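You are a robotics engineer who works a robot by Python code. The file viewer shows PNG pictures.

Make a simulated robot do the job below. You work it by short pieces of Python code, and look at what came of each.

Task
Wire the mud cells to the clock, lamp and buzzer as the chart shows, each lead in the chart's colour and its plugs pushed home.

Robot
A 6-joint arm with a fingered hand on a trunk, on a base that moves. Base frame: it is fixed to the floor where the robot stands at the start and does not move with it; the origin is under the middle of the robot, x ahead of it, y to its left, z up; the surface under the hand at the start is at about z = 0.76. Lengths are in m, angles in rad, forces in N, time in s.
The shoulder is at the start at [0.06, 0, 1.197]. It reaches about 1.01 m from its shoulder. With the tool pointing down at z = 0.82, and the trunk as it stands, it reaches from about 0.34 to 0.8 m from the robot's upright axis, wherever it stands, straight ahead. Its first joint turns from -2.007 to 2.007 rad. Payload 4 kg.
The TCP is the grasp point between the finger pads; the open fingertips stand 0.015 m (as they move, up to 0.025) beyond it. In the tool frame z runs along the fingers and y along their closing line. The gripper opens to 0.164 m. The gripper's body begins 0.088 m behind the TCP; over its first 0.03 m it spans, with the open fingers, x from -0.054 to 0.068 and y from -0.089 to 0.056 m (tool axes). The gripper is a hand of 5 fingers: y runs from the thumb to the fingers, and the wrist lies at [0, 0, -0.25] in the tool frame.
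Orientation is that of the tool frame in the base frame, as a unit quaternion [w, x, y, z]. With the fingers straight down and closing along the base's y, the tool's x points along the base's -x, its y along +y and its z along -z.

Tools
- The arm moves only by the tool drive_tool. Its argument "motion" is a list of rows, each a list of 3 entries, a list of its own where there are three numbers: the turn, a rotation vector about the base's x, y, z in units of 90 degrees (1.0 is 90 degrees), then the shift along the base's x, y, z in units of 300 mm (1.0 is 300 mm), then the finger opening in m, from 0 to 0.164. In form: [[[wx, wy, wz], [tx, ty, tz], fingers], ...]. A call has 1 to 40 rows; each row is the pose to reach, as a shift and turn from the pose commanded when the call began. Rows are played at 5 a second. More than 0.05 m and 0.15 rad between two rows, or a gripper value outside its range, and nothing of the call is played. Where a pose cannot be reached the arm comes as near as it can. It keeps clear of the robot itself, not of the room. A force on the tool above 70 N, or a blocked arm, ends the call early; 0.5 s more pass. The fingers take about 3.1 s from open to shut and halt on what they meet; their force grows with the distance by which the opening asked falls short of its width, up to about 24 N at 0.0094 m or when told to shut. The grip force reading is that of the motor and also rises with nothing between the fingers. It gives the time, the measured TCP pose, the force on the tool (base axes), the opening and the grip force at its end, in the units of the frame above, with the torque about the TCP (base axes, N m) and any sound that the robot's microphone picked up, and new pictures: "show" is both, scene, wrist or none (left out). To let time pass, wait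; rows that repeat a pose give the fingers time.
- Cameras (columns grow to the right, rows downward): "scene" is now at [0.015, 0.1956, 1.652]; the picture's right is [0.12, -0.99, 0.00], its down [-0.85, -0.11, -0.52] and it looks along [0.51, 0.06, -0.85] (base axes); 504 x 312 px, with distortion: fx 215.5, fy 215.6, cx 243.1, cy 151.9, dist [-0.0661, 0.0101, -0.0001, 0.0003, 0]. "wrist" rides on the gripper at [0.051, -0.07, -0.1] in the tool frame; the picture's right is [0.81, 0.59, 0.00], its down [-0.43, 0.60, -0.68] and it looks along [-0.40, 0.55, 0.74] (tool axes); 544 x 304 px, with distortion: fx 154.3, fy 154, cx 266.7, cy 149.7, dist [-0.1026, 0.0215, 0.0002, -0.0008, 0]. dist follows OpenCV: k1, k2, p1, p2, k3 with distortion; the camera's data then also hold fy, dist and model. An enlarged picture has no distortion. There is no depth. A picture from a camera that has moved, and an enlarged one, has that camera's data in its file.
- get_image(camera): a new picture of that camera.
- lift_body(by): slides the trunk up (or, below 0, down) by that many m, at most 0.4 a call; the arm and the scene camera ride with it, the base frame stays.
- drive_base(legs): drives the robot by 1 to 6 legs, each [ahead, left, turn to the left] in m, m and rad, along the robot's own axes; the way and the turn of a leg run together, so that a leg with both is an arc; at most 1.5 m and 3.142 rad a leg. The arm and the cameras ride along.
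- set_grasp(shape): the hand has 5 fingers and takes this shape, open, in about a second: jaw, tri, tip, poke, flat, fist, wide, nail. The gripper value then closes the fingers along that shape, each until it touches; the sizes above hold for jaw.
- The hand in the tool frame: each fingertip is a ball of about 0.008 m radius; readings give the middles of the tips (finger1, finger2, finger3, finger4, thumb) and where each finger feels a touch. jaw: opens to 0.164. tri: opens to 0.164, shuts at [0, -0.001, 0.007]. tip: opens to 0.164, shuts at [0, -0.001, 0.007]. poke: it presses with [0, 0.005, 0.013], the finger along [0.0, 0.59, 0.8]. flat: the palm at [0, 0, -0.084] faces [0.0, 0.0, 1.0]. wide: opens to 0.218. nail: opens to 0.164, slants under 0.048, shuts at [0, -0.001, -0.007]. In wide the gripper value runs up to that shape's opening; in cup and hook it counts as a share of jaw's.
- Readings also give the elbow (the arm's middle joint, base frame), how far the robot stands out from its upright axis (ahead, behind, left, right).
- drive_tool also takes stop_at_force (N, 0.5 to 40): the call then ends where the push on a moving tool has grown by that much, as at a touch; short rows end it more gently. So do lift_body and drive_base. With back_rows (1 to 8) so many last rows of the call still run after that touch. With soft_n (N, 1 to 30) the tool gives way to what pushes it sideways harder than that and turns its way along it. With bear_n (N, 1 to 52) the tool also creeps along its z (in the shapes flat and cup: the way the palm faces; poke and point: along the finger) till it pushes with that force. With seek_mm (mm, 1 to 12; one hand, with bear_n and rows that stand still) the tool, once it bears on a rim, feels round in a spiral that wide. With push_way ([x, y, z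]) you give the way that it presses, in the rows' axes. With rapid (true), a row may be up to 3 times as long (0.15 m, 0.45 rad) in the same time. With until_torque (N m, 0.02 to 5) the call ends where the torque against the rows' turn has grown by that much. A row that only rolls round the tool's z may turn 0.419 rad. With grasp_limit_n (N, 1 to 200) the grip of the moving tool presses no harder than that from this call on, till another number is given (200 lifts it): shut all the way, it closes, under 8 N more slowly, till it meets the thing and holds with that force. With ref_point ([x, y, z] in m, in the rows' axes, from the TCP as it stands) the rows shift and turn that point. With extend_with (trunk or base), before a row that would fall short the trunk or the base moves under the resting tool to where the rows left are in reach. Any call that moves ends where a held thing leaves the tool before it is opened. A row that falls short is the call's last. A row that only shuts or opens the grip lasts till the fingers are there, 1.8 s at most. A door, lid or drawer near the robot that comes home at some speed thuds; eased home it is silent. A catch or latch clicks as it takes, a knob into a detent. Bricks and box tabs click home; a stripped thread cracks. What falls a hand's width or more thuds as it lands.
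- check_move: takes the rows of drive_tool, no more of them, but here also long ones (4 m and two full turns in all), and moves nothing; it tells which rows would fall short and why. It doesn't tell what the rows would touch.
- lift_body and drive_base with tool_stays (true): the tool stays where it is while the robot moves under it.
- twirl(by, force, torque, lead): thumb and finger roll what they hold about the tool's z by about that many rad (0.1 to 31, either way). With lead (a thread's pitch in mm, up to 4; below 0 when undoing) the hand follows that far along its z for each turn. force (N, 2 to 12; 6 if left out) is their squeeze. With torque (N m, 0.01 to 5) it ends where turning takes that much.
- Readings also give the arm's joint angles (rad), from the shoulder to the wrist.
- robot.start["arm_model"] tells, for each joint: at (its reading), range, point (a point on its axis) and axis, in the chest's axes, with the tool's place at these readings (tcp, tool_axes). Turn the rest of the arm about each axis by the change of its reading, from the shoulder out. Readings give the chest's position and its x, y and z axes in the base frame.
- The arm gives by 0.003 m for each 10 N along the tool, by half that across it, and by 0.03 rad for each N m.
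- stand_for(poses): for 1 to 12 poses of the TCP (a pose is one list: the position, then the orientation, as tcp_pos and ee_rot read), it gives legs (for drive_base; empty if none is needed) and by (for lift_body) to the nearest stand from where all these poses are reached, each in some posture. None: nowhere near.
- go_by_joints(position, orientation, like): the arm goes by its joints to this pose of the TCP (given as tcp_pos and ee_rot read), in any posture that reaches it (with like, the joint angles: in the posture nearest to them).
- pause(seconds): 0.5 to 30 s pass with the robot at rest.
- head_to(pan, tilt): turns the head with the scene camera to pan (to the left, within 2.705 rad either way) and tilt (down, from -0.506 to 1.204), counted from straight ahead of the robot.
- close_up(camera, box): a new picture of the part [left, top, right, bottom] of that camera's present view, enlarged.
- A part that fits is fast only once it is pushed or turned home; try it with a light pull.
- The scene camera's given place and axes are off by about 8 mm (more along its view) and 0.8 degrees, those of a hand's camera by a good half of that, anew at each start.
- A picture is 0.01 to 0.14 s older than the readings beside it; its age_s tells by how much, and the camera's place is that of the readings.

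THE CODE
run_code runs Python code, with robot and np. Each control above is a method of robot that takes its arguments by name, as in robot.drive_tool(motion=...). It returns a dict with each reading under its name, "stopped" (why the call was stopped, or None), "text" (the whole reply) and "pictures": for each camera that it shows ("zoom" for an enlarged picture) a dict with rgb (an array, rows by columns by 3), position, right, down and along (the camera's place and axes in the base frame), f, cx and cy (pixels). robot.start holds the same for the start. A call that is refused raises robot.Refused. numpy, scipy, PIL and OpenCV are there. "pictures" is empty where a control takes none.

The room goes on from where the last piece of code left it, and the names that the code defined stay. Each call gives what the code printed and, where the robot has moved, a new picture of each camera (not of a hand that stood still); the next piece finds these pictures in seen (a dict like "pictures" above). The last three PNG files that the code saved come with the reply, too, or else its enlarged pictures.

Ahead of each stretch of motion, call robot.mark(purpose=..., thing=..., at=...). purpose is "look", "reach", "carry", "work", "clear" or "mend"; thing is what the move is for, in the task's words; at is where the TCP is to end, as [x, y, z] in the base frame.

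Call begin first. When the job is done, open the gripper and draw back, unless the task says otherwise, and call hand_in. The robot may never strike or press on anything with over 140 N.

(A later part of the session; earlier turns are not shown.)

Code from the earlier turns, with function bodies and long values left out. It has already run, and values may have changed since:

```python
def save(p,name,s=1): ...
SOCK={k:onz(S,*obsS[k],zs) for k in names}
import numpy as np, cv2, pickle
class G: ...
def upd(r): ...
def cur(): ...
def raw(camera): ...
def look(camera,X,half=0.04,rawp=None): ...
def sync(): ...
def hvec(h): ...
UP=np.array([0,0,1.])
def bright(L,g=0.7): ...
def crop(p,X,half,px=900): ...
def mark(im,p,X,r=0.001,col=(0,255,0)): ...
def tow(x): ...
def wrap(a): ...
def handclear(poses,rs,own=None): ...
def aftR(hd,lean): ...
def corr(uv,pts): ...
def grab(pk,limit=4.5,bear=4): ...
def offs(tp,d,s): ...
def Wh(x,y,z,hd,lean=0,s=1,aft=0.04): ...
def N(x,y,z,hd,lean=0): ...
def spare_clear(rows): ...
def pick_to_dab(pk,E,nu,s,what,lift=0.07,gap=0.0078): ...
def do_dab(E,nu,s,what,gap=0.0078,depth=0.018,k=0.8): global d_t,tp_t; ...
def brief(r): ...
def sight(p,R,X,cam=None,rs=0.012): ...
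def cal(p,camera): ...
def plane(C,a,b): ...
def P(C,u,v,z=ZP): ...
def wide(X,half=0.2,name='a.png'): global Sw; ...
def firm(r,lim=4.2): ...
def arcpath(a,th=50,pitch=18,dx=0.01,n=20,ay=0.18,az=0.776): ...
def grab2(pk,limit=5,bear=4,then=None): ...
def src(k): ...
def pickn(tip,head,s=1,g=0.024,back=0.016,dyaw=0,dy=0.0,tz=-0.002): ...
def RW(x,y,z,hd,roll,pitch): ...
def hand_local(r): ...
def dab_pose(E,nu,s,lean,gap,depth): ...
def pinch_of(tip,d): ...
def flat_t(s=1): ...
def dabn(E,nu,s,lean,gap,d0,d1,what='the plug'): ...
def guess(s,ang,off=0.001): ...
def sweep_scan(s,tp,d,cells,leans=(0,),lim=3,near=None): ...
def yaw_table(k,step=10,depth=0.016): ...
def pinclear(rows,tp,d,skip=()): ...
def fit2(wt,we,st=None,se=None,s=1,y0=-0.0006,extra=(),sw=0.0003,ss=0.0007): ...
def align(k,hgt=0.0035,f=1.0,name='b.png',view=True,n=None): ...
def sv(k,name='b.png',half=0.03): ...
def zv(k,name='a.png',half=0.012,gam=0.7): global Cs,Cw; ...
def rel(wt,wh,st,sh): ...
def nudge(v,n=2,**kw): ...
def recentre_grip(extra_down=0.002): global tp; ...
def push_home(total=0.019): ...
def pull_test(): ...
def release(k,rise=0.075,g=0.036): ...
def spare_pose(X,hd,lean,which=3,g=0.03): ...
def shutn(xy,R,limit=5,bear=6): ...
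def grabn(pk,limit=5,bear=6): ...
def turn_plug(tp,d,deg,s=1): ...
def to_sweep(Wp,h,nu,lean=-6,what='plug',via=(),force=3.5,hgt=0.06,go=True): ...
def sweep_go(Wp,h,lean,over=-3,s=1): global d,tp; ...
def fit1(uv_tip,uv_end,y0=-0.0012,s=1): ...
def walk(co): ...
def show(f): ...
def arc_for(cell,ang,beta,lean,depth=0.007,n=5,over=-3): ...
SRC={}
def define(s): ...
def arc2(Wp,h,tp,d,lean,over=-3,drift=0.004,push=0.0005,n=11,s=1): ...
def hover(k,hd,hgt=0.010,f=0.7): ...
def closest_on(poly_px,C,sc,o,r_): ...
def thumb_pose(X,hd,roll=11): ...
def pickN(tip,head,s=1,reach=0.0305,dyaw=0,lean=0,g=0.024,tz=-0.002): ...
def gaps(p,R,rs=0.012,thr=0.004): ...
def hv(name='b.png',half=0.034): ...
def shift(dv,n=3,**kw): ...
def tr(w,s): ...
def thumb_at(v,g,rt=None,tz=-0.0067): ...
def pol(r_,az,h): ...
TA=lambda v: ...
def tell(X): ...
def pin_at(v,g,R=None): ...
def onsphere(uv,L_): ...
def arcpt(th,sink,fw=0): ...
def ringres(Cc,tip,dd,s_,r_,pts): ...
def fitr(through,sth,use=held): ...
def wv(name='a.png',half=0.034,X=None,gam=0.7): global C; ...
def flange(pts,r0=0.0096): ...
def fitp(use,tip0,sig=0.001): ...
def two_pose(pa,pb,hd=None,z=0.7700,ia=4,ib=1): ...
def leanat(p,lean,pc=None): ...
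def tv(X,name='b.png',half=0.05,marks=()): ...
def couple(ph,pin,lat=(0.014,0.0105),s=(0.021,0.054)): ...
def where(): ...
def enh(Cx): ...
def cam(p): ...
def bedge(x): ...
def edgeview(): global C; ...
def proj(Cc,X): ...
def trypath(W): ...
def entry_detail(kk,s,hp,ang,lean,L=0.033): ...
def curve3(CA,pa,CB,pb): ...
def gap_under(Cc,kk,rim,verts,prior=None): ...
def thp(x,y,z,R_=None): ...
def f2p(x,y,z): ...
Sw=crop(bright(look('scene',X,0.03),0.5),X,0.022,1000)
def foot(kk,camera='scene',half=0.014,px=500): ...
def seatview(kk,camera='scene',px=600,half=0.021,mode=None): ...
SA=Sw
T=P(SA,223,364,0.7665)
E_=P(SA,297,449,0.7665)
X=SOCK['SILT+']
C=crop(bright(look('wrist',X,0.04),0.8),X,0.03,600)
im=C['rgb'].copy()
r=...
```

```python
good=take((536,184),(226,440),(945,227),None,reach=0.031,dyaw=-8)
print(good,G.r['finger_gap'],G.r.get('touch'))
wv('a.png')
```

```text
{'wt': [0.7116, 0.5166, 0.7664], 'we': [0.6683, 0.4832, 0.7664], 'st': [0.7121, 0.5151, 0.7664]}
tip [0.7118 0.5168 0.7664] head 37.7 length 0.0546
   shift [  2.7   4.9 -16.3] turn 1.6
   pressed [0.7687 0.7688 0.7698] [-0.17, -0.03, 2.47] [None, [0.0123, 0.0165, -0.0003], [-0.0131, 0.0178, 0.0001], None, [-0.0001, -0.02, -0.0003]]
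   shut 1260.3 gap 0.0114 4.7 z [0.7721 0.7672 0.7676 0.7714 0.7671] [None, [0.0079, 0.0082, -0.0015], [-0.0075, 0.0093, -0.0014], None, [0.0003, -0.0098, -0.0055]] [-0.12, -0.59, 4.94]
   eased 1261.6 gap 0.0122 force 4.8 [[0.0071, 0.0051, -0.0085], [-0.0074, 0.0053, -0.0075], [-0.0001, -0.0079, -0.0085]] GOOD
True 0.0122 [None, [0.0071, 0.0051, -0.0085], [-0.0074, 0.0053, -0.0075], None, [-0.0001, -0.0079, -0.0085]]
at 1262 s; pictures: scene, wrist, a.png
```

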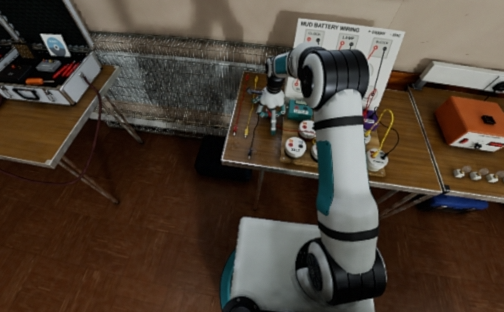

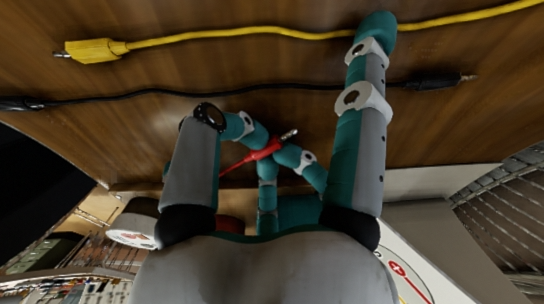

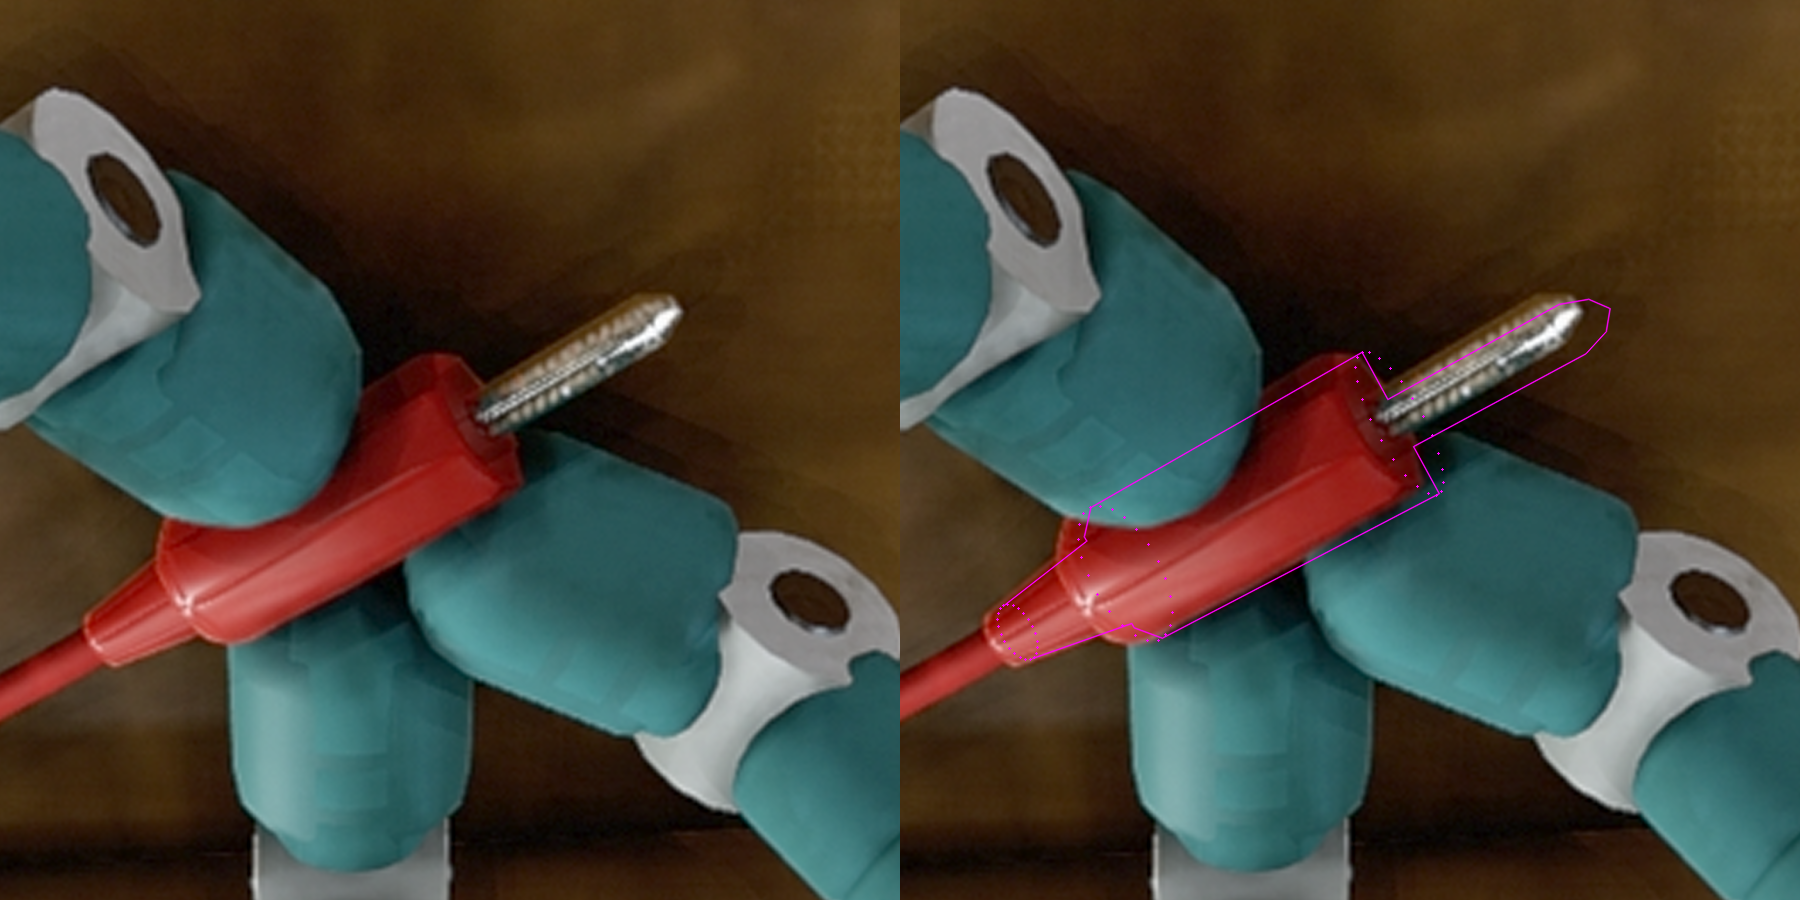

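```python
tp,d=fitw2((680,305),(100,645));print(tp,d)
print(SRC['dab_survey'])
G.spare='now'
for ln in (12,15,18):
    o=[]
    for nu in range(10,75,10):
        for dH in (0,8):
            DP=dab3('SILT',nu,ln,ang=45,A=0.0205,dH=dH);w=handclear(DP,0.012);pc_=pinclear(DP,tp,d)
            o.append('%d/%d: %.0f %s/%s'%(nu,dH,*w))
    print(ln,' | '.join(o))
```

```text
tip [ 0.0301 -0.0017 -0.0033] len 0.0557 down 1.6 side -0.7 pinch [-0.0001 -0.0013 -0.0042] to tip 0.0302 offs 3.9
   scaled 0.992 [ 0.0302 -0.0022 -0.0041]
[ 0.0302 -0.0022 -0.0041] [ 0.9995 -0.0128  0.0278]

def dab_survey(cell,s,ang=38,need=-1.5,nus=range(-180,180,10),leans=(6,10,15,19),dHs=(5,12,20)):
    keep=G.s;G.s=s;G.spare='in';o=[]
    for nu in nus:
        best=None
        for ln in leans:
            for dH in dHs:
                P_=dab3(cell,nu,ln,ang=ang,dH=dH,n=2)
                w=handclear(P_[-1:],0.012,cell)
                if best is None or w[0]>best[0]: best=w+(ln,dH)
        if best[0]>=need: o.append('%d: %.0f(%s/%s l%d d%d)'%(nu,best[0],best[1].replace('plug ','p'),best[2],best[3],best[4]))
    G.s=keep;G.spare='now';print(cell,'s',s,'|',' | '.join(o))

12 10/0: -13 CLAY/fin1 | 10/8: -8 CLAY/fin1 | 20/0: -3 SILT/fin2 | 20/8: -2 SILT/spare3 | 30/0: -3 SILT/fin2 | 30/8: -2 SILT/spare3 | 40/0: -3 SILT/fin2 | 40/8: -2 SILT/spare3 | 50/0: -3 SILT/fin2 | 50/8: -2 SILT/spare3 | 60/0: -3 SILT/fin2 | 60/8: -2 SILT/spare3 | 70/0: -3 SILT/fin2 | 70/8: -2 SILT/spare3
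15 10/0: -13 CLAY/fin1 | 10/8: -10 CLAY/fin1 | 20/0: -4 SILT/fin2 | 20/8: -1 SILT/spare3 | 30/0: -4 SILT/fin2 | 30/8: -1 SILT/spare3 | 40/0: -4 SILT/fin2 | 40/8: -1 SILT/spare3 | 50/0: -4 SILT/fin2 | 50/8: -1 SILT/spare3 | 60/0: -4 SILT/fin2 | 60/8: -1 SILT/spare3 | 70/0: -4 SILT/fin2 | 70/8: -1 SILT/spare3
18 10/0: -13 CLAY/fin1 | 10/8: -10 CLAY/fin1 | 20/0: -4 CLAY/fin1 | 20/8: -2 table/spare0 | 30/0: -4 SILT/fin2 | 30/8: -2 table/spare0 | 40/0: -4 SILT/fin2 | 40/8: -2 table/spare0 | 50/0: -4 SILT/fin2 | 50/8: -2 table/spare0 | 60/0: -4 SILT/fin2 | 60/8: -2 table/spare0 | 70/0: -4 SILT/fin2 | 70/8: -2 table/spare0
at 1262 s; pictures: b.png
```

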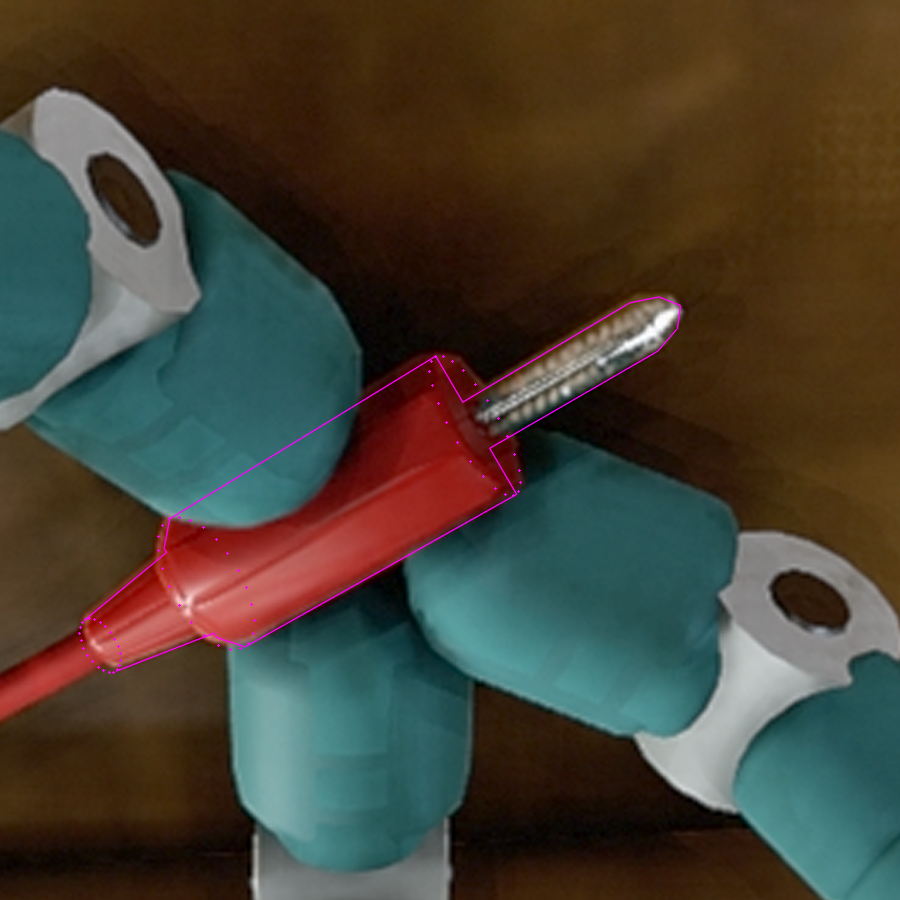

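```python
r=to_rim('SILT',30,[((0.678,0.499,0.825),31,3),((0.615,0.47,0.868),35,11)],'red plug',lean=15.5,dH=8,A=0.0215,ang=45)
wide([0.57,0.38,0.83],0.15,'a.png')
```

```text
11 0.0 [0.01, 0.05, 0.07, 0.02, 0.08, 0.02] (np.float64(0.9), np.float64(1.14)) (np.float64(1.21), np.float64(1.3)) [(8.1, 'SILT', 'tip2', 9), (23.5, 'CLAY', 'fin2', 9), (23.6, 'CLOCK', 'fin2', 0), (23.7, 'table', 'spare0', 9)] (23.2, 'SILT', 9) | dab: table/spare0 1.8,SILT/fin2 -0.2,SILT/tip2 -0.3,SILT/spare3 -0.1
1264.2  tcp [0.5497, 0.4222, 0.8171] F [-0.7, 0.7, -0.2] gap 0.0122 4.2 touch [None, [0.0065, 0.0048, -0.0085], [-0.0065, 0.0054, -0.008], None, [0.0, -0.0074, -0.0079]]  j [-0.22, 0.58, 1.78, -0.14, 1.03, 1.22]
    off target mm [-1.  -0.5  0.3] deg [-0.18  0.12 -0.06]
at 1264 s; pictures: scene, wrist, b.png, a.png
```

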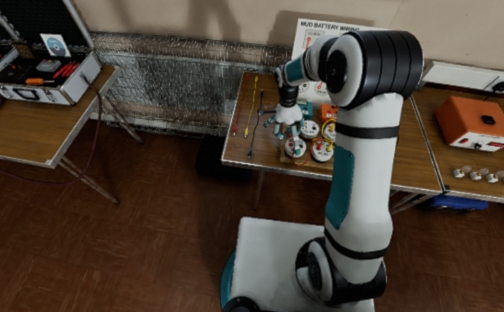

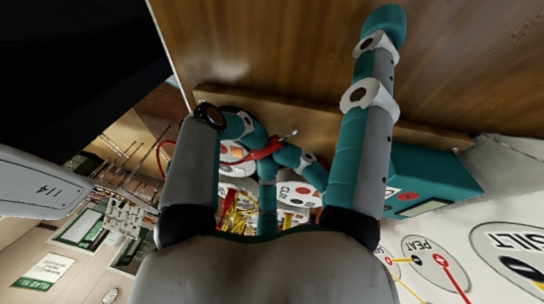

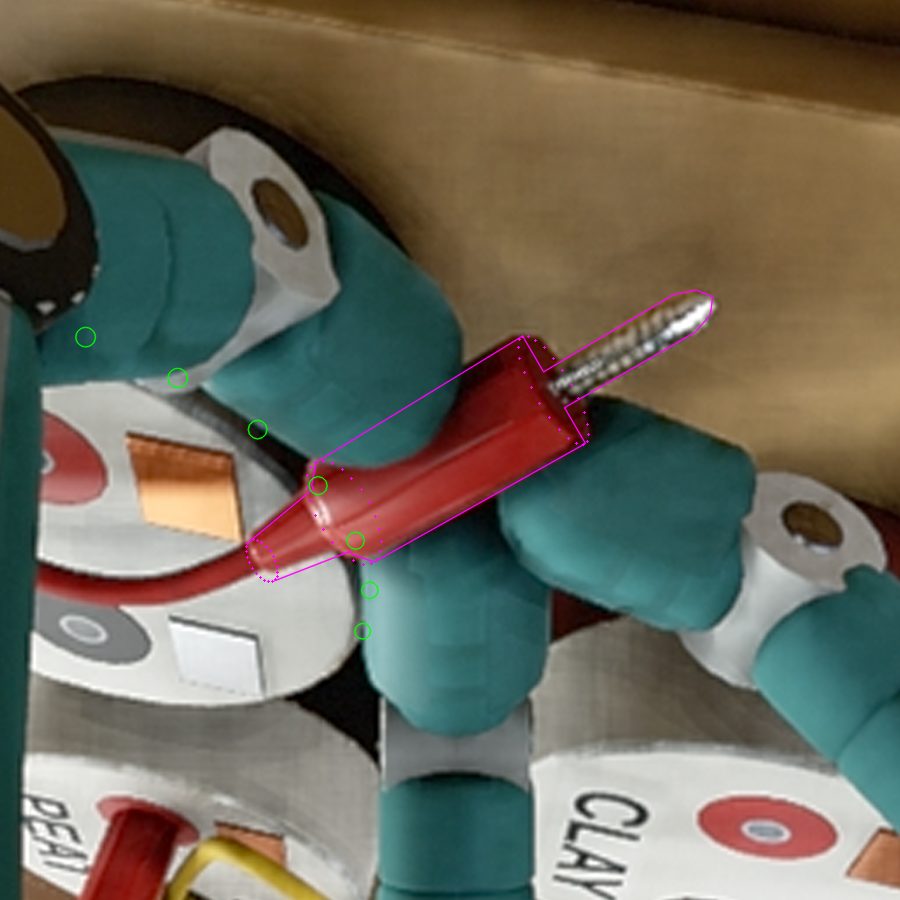

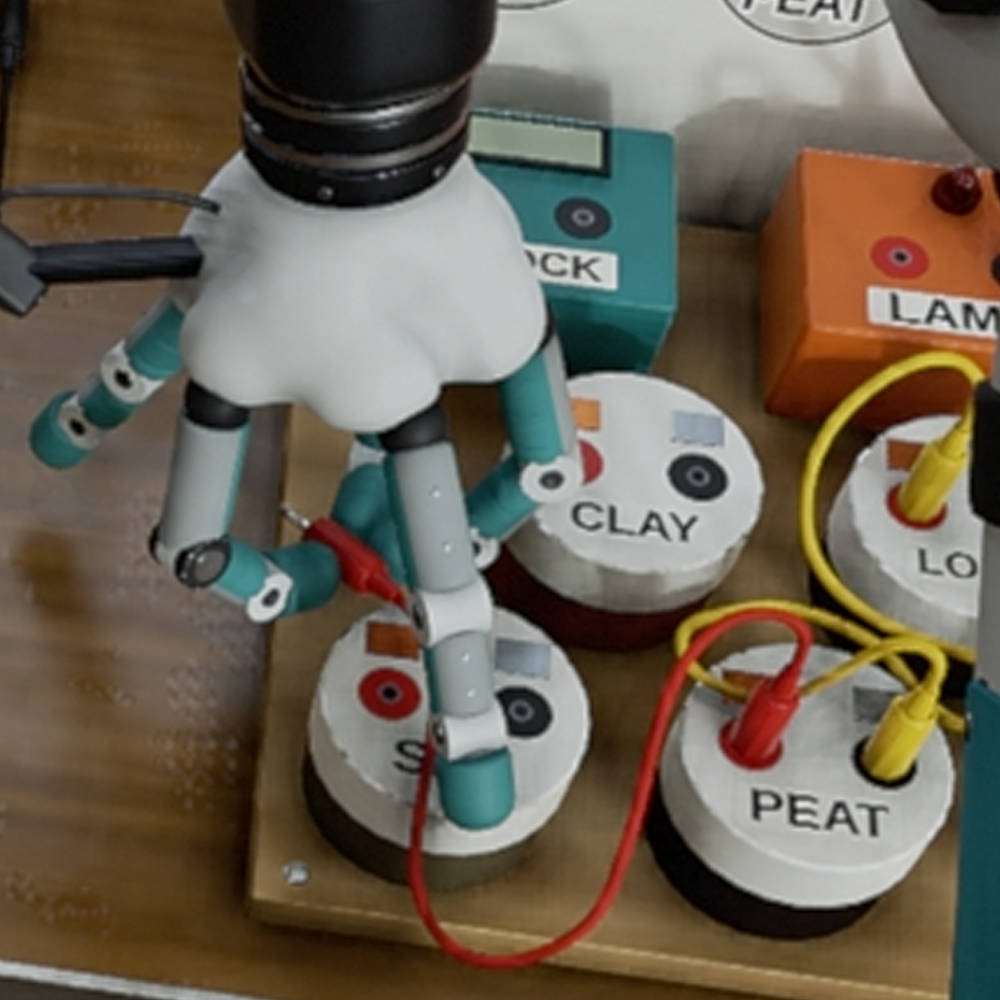

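```python
r=dab_now(A=0.0205,inward=0.001,ang=47)
wide([0.55,0.38,0.83],0.14,'a.png')
```

```text
table/spare0 -1.3,SILT/fin2 -1.8,SILT/tip2 -2.1,SILT/spare3 -0.6,SILT/tip4 3.4
1266.5  tcp [0.5443, 0.4164, 0.7942] F [0.4, -0.2, 0.6] gap 0.011 3.3 touch [None, [0.007, 0.005, -0.0051], [-0.0088, 0.0087, -0.0098], None, [0.0011, -0.0069, -0.0089]]  j [-0.21, 0.61, 1.8, -0.14, 0.98, 1.22]
    off target mm [ 0.  -1.3 -0.8] deg [-0.38  0.23 -0.23]
at 1267 s; pictures: scene, wrist, b.png, a.png
```

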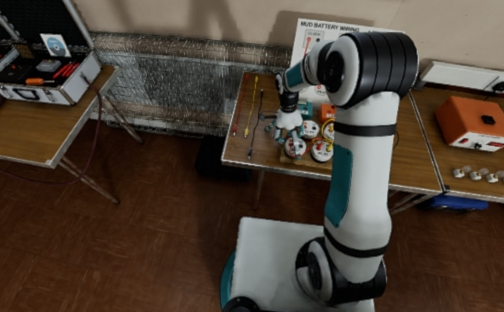

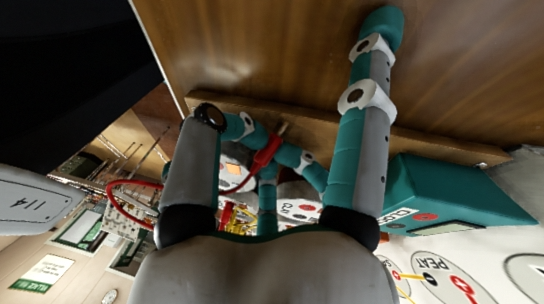

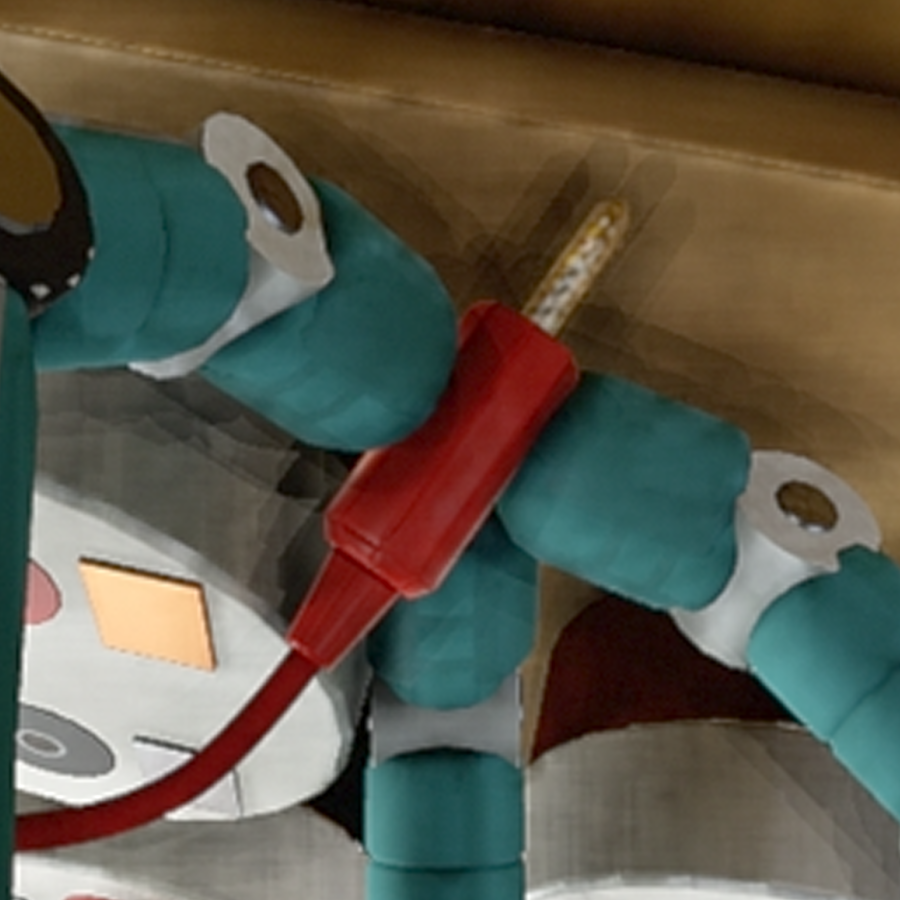

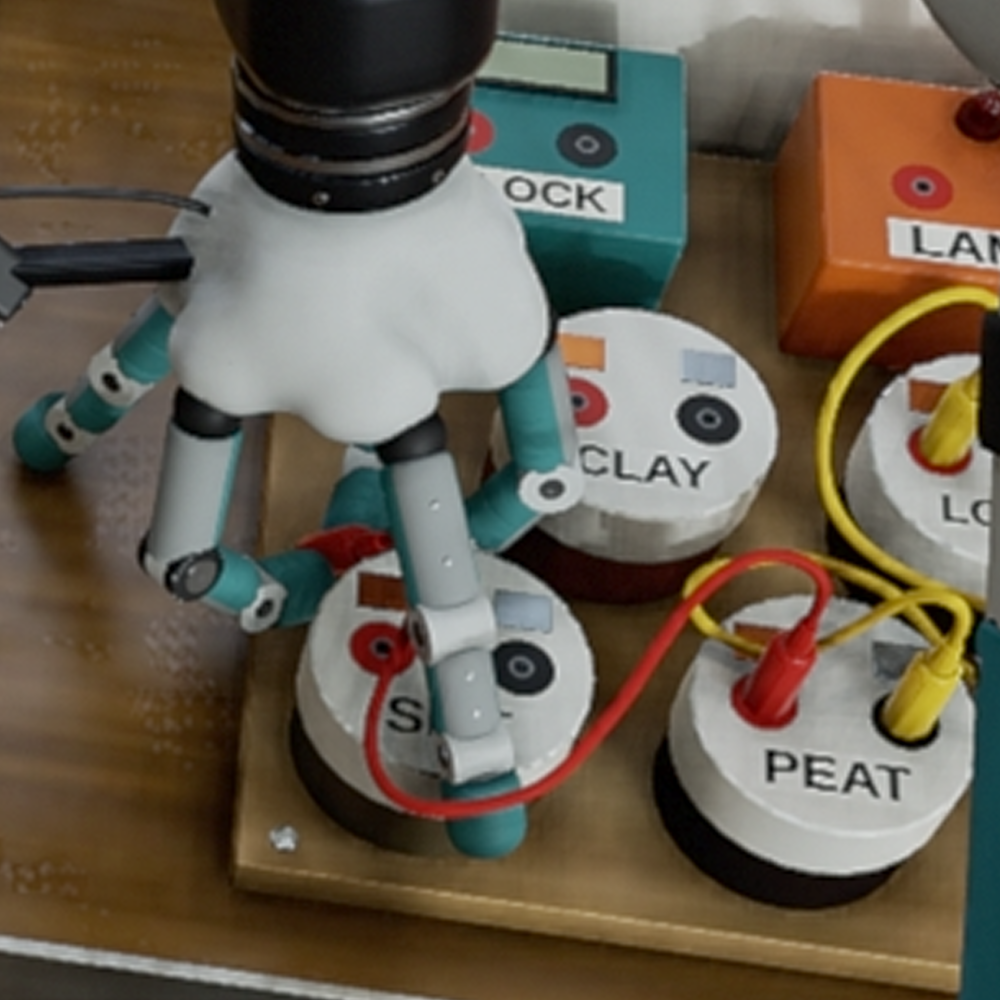

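```python
tp,d=fitw2((618,203),(312,655));print(tp,d,np.degrees(np.arcsin(d[2])))
print(tow(G.tips).round(3))
X=np.array([0.46,0.37,0.85]);C3=crop(bright(look('wrist',X,0.12),0.7),X,0.11,1000);save(C3['rgb'],'c.png')
for q in [(410,650),(372,720),(385,790),(440,810),(500,803),(580,750),(640,680),(690,600),(770,555)]:
    print(q,[P(Sw,*q,z).round(3)[:2].tolist() for z in (0.83,0.85,0.87,0.89)])
```

```text
tip [ 0.0232 -0.0022  0.0152] len 0.056 down 46.3 side -1.4 pinch [ 0.0002 -0.0013 -0.0089] to tip 0.0333 offs -0.8
   scaled 0.988 [ 0.0236 -0.003   0.0138]
[ 0.0236 -0.003   0.0138] [ 0.6907 -0.025   0.7227] 46.27708016204232
[[0.602 0.504 0.768]
 [0.559 0.414 0.799]
 [0.546 0.405 0.803]
 [0.449 0.383 0.822]
 [0.538 0.428 0.802]]
(410, 650) [[0.496, 0.405], [0.482, 0.409], [0.468, 0.413], [0.454, 0.417]]
(372, 720) [[0.472, 0.415], [0.459, 0.419], [0.446, 0.422], [0.432, 0.426]]
(385, 790) [[0.451, 0.411], [0.438, 0.415], [0.425, 0.419], [0.413, 0.423]]
(440, 810) [[0.446, 0.397], [0.434, 0.401], [0.421, 0.405], [0.409, 0.41]]
(500, 803) [[0.45, 0.381], [0.438, 0.386], [0.425, 0.391], [0.413, 0.395]]
(580, 750) [[0.47, 0.36], [0.457, 0.365], [0.443, 0.371], [0.43, 0.376]]
(640, 680) [[0.494, 0.343], [0.48, 0.349], [0.466, 0.355], [0.453, 0.361]]
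(690, 600) [[0.522, 0.329], [0.508, 0.335], [0.493, 0.341], [0.478, 0.348]]
(770, 555) [[0.541, 0.306], [0.525, 0.313], [0.51, 0.32], [0.495, 0.327]]
at 1267 s; pictures: b.png, c.png
```

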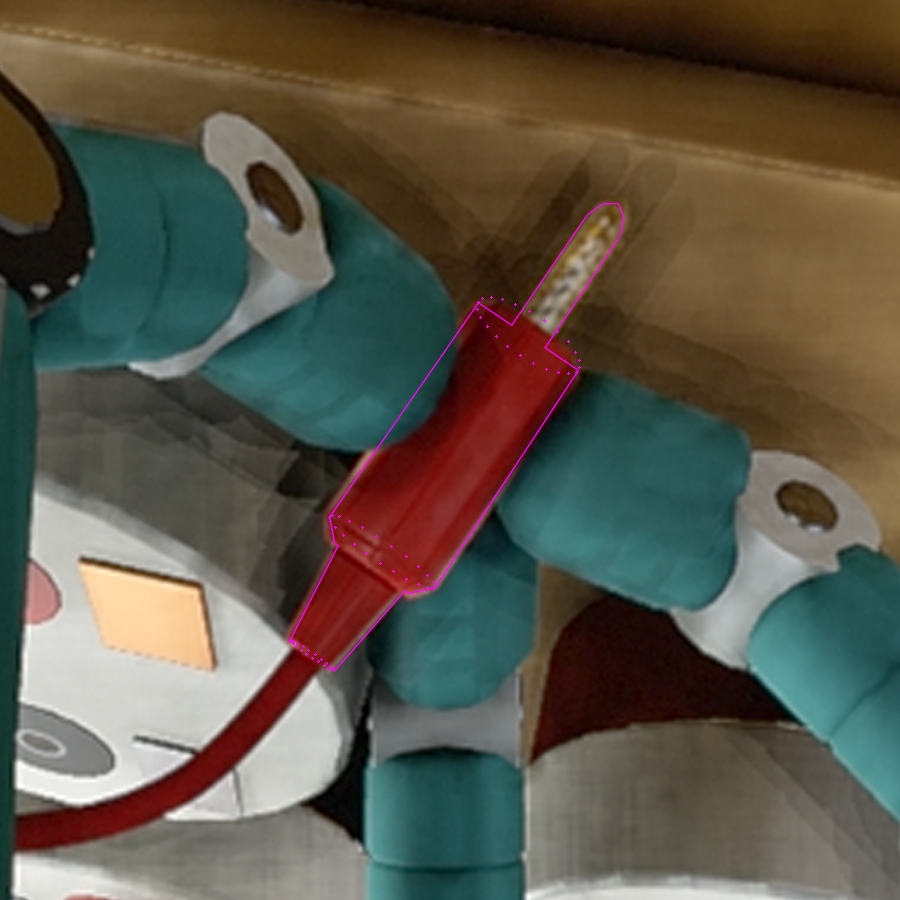

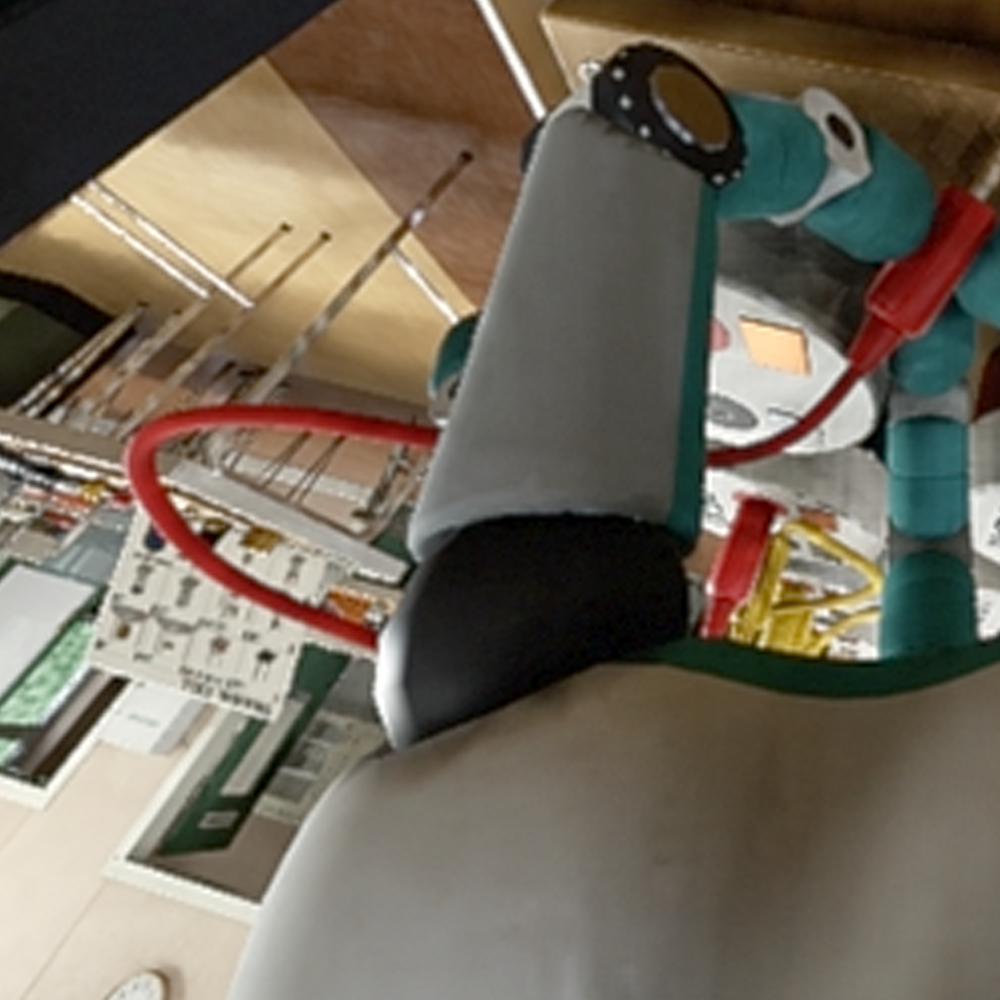

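```python
pa=[(430,435),(300,418),(200,418),(150,440),(143,480),(180,540),(260,595),(370,637)]
pb=[(410,650),(385,680),(372,720),(372,760),(390,795),(440,810),(500,803),(550,778),(590,745),(640,680),(690,600),(730,565),(770,555)]
for x,e_ in curve3(C3,pa,Sw,pb): print(x,e_)
print(C3['position'])
```

```text
[0.472, 0.415, 0.852] 0.1
[0.455, 0.42, 0.856] 0.0
[0.438, 0.419, 0.859] 0.0
[0.435, 0.42, 0.864] 0.0
[0.442, 0.422, 0.87] 0.0
[0.423, 0.392, 0.874] 0.0
[0.432, 0.378, 0.878] 0.0
[0.448, 0.365, 0.88] 0.2
[0.5621 0.5227 0.8812]
at 1267 s; pictures: none, as the robot has not moved
```

```python
a=cur()
r=carry([(a[0]+hvec(38)*0.005+UP*0.010,38,15.5),(a[0]+hvec(38)*0.012+UP*0.04,38,15.5),((0.575,0.437,0.90),38,15.5),((0.60,0.437,0.97),37,15.5),((0.62,0.425,1.015),34,15.5)],'red plug toward LAMP+',vl=0.022,limit=6,need=-1)
wide([0.56,0.38,0.93],0.17,'a.png')
X=np.array([0.54,0.37,0.94]);C3=crop(bright(look('wrist',X,0.14),0.7),X,0.13,1000);save(C3['rgb'],'c.png')
```

```text
13 0.0826 [0.01, 0.02, 0.05, 0.01, 0.05, 0.01] (np.float64(1.0), np.float64(1.41)) (np.float64(1.18), np.float64(1.21)) [(25.6, 'SILT', 'tip2', 0), (37.1, 'CLAY', 'fin2', 0)]
NOT MOVED
at 1267 s; pictures: a.png, c.png
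```

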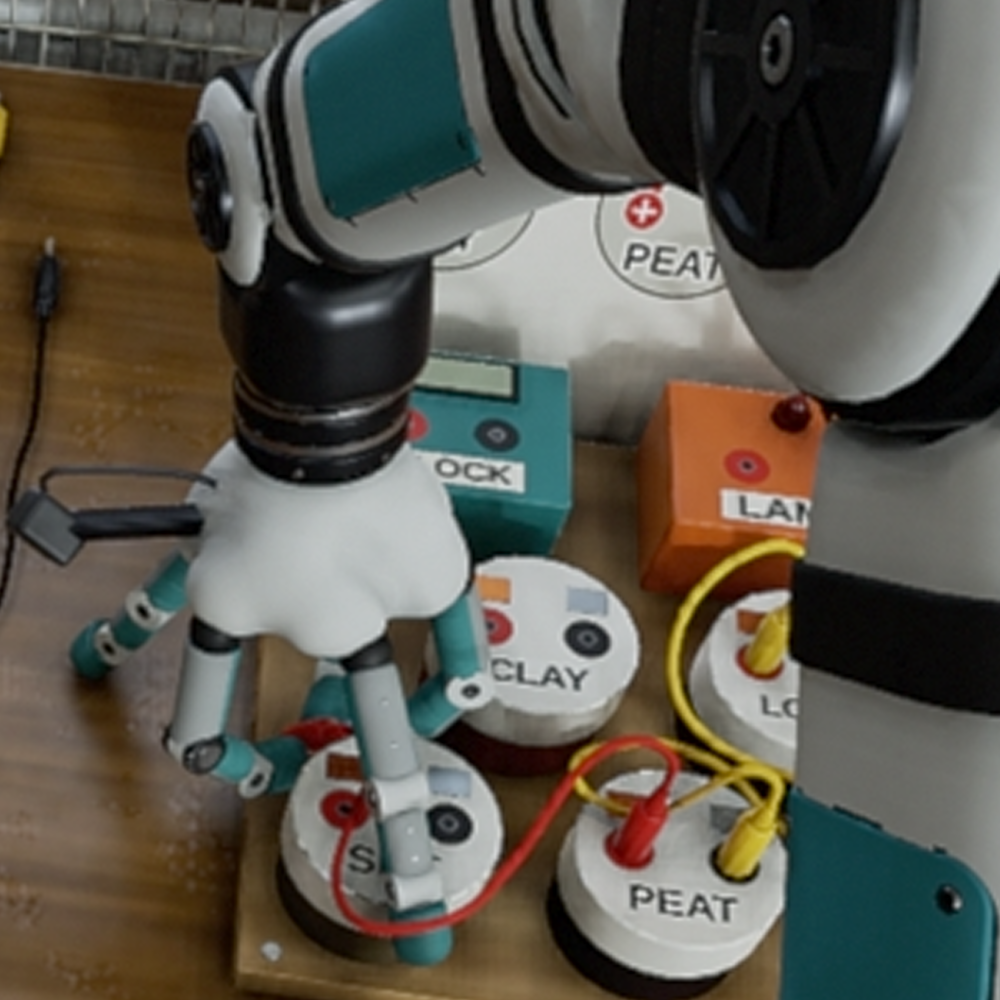

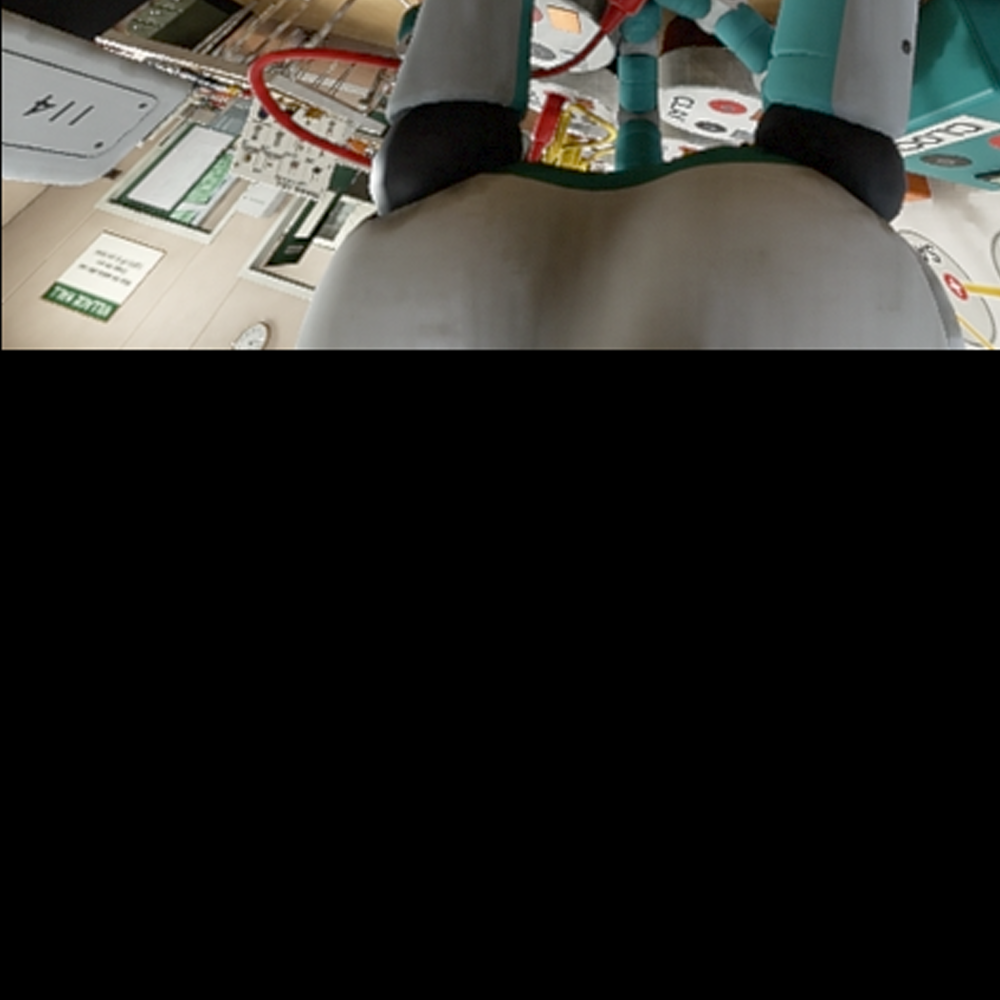

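```python
a=cur()
r=carry([(a[0]+hvec(38)*0.005+UP*0.010,38,15.5),(a[0]+hvec(38)*0.012+UP*0.04,38,15.5),((0.575,0.437,0.90),38,15),((0.595,0.437,0.965),37,12),((0.612,0.425,1.01),34,8)],'red plug toward LAMP+',vl=0.022,limit=6,need=-1)
wide([0.56,0.38,0.93],0.17,'a.png')
save(np.array(raw('wrist')['rgb']),'c.png')
```

```text
12 0.0 [0.02, 0.02, 0.04, 0.01, 0.05, 0.01] (np.float64(1.0), np.float64(1.37)) (np.float64(1.16), np.float64(1.21)) [(28.3, 'SILT', 'tip2', 0), (39.1, 'CLAY', 'fin2', 0)]
1269.4  tcp [0.6117, 0.426, 1.0099] F [-0.4, 0.9, -0.6] gap 0.0106 4.2 touch [None, [0.0062, 0.0052, -0.006], [-0.0036, 0.0062, -0.0096], None, [0.0006, -0.0072, -0.0088]]  j [-0.17, 0.41, 1.49, -0.06, 1.37, 1.16]
    off target mm [-0.3  1.  -0.1] deg [0.01 0.16 0.14]
at 1269 s; pictures: scene, wrist, a.png, c.png
```

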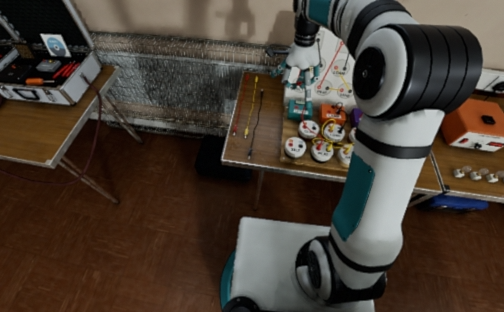

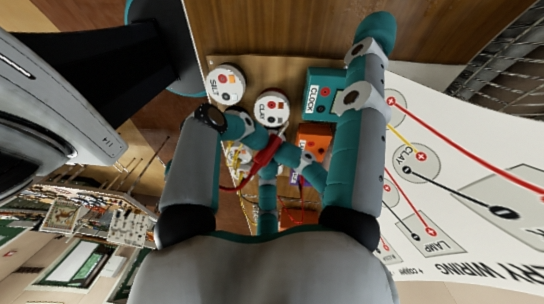

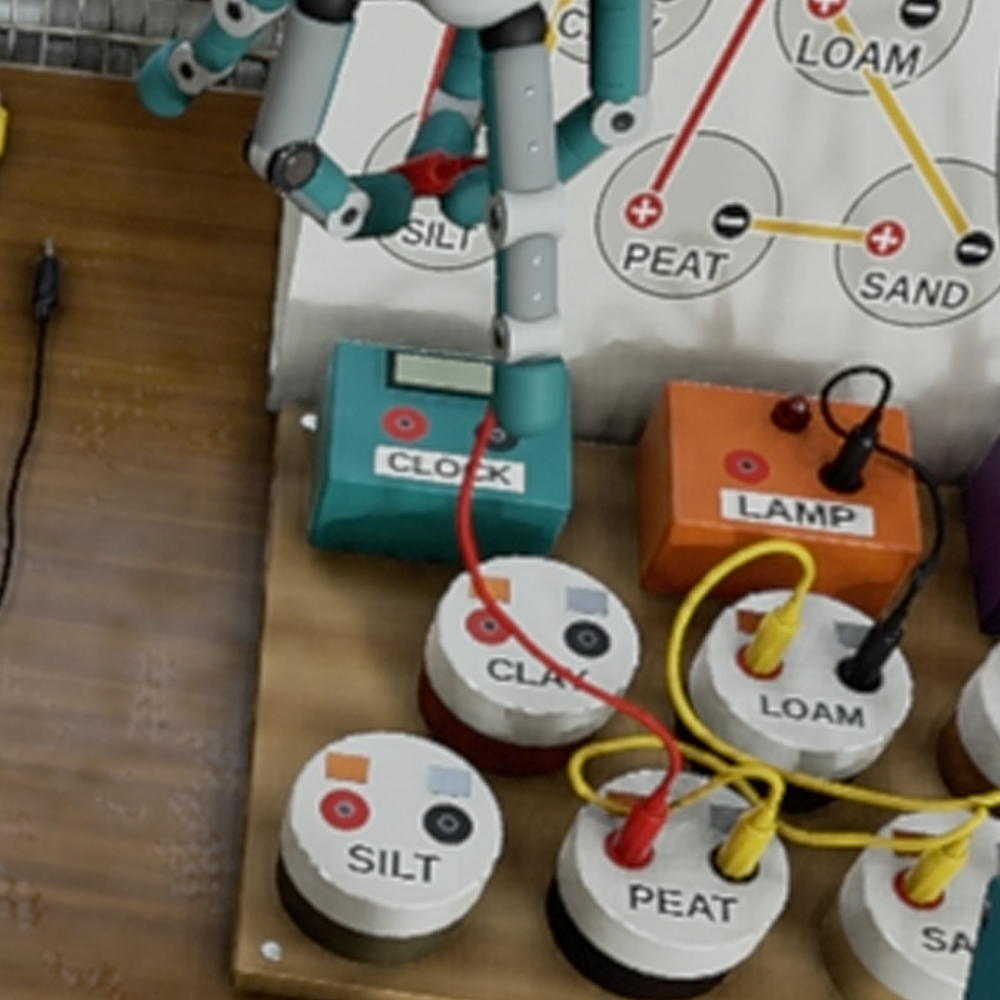

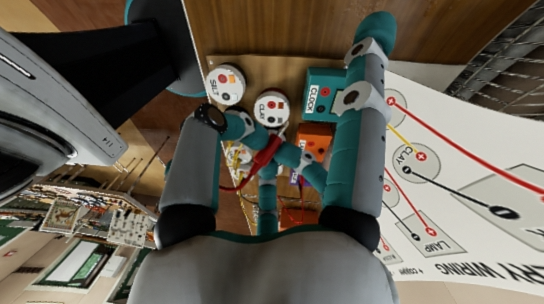

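```python
save(np.hstack([seatview('LOAM-',mode='k'),seatview('LAMP-',mode='k'),seatview('LOAM+')]),'a.png')
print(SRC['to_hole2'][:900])
X=tow(np.array([0,0,-0.006]));C=crop(bright(look('wrist',X,0.05),0.7),X,0.045,900);save(C['rgb'],'b.png')
pose_scan((8,10,12),(-76,-73,-70,-67))
```

```text
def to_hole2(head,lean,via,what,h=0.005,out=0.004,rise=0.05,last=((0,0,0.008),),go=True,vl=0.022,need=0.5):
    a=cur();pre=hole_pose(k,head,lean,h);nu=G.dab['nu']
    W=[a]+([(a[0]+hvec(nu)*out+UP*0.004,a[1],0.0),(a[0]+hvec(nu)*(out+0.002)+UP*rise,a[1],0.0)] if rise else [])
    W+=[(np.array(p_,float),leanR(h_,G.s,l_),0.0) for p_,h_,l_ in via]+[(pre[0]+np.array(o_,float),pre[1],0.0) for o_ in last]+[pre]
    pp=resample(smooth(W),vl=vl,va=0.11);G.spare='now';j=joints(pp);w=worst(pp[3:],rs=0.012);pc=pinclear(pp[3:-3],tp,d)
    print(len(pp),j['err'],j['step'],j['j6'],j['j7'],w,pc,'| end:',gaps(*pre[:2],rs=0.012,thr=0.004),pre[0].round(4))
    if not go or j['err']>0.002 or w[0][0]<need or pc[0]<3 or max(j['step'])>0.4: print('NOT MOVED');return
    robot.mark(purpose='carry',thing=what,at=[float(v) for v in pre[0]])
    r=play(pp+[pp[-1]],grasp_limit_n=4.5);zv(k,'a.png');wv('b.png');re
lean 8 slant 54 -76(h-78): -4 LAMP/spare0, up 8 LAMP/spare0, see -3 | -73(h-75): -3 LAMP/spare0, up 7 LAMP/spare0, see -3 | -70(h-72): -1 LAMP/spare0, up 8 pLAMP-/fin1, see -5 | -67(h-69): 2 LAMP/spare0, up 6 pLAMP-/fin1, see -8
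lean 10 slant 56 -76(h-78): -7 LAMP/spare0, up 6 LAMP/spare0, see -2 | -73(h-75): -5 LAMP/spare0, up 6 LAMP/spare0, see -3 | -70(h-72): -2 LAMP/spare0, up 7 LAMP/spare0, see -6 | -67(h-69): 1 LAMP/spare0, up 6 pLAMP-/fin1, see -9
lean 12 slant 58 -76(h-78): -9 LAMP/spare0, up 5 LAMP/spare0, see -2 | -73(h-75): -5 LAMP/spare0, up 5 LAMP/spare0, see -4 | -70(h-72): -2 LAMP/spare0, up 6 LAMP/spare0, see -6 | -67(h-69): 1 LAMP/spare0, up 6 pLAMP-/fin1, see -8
at 1269 s; pictures: a.png, b.png
```

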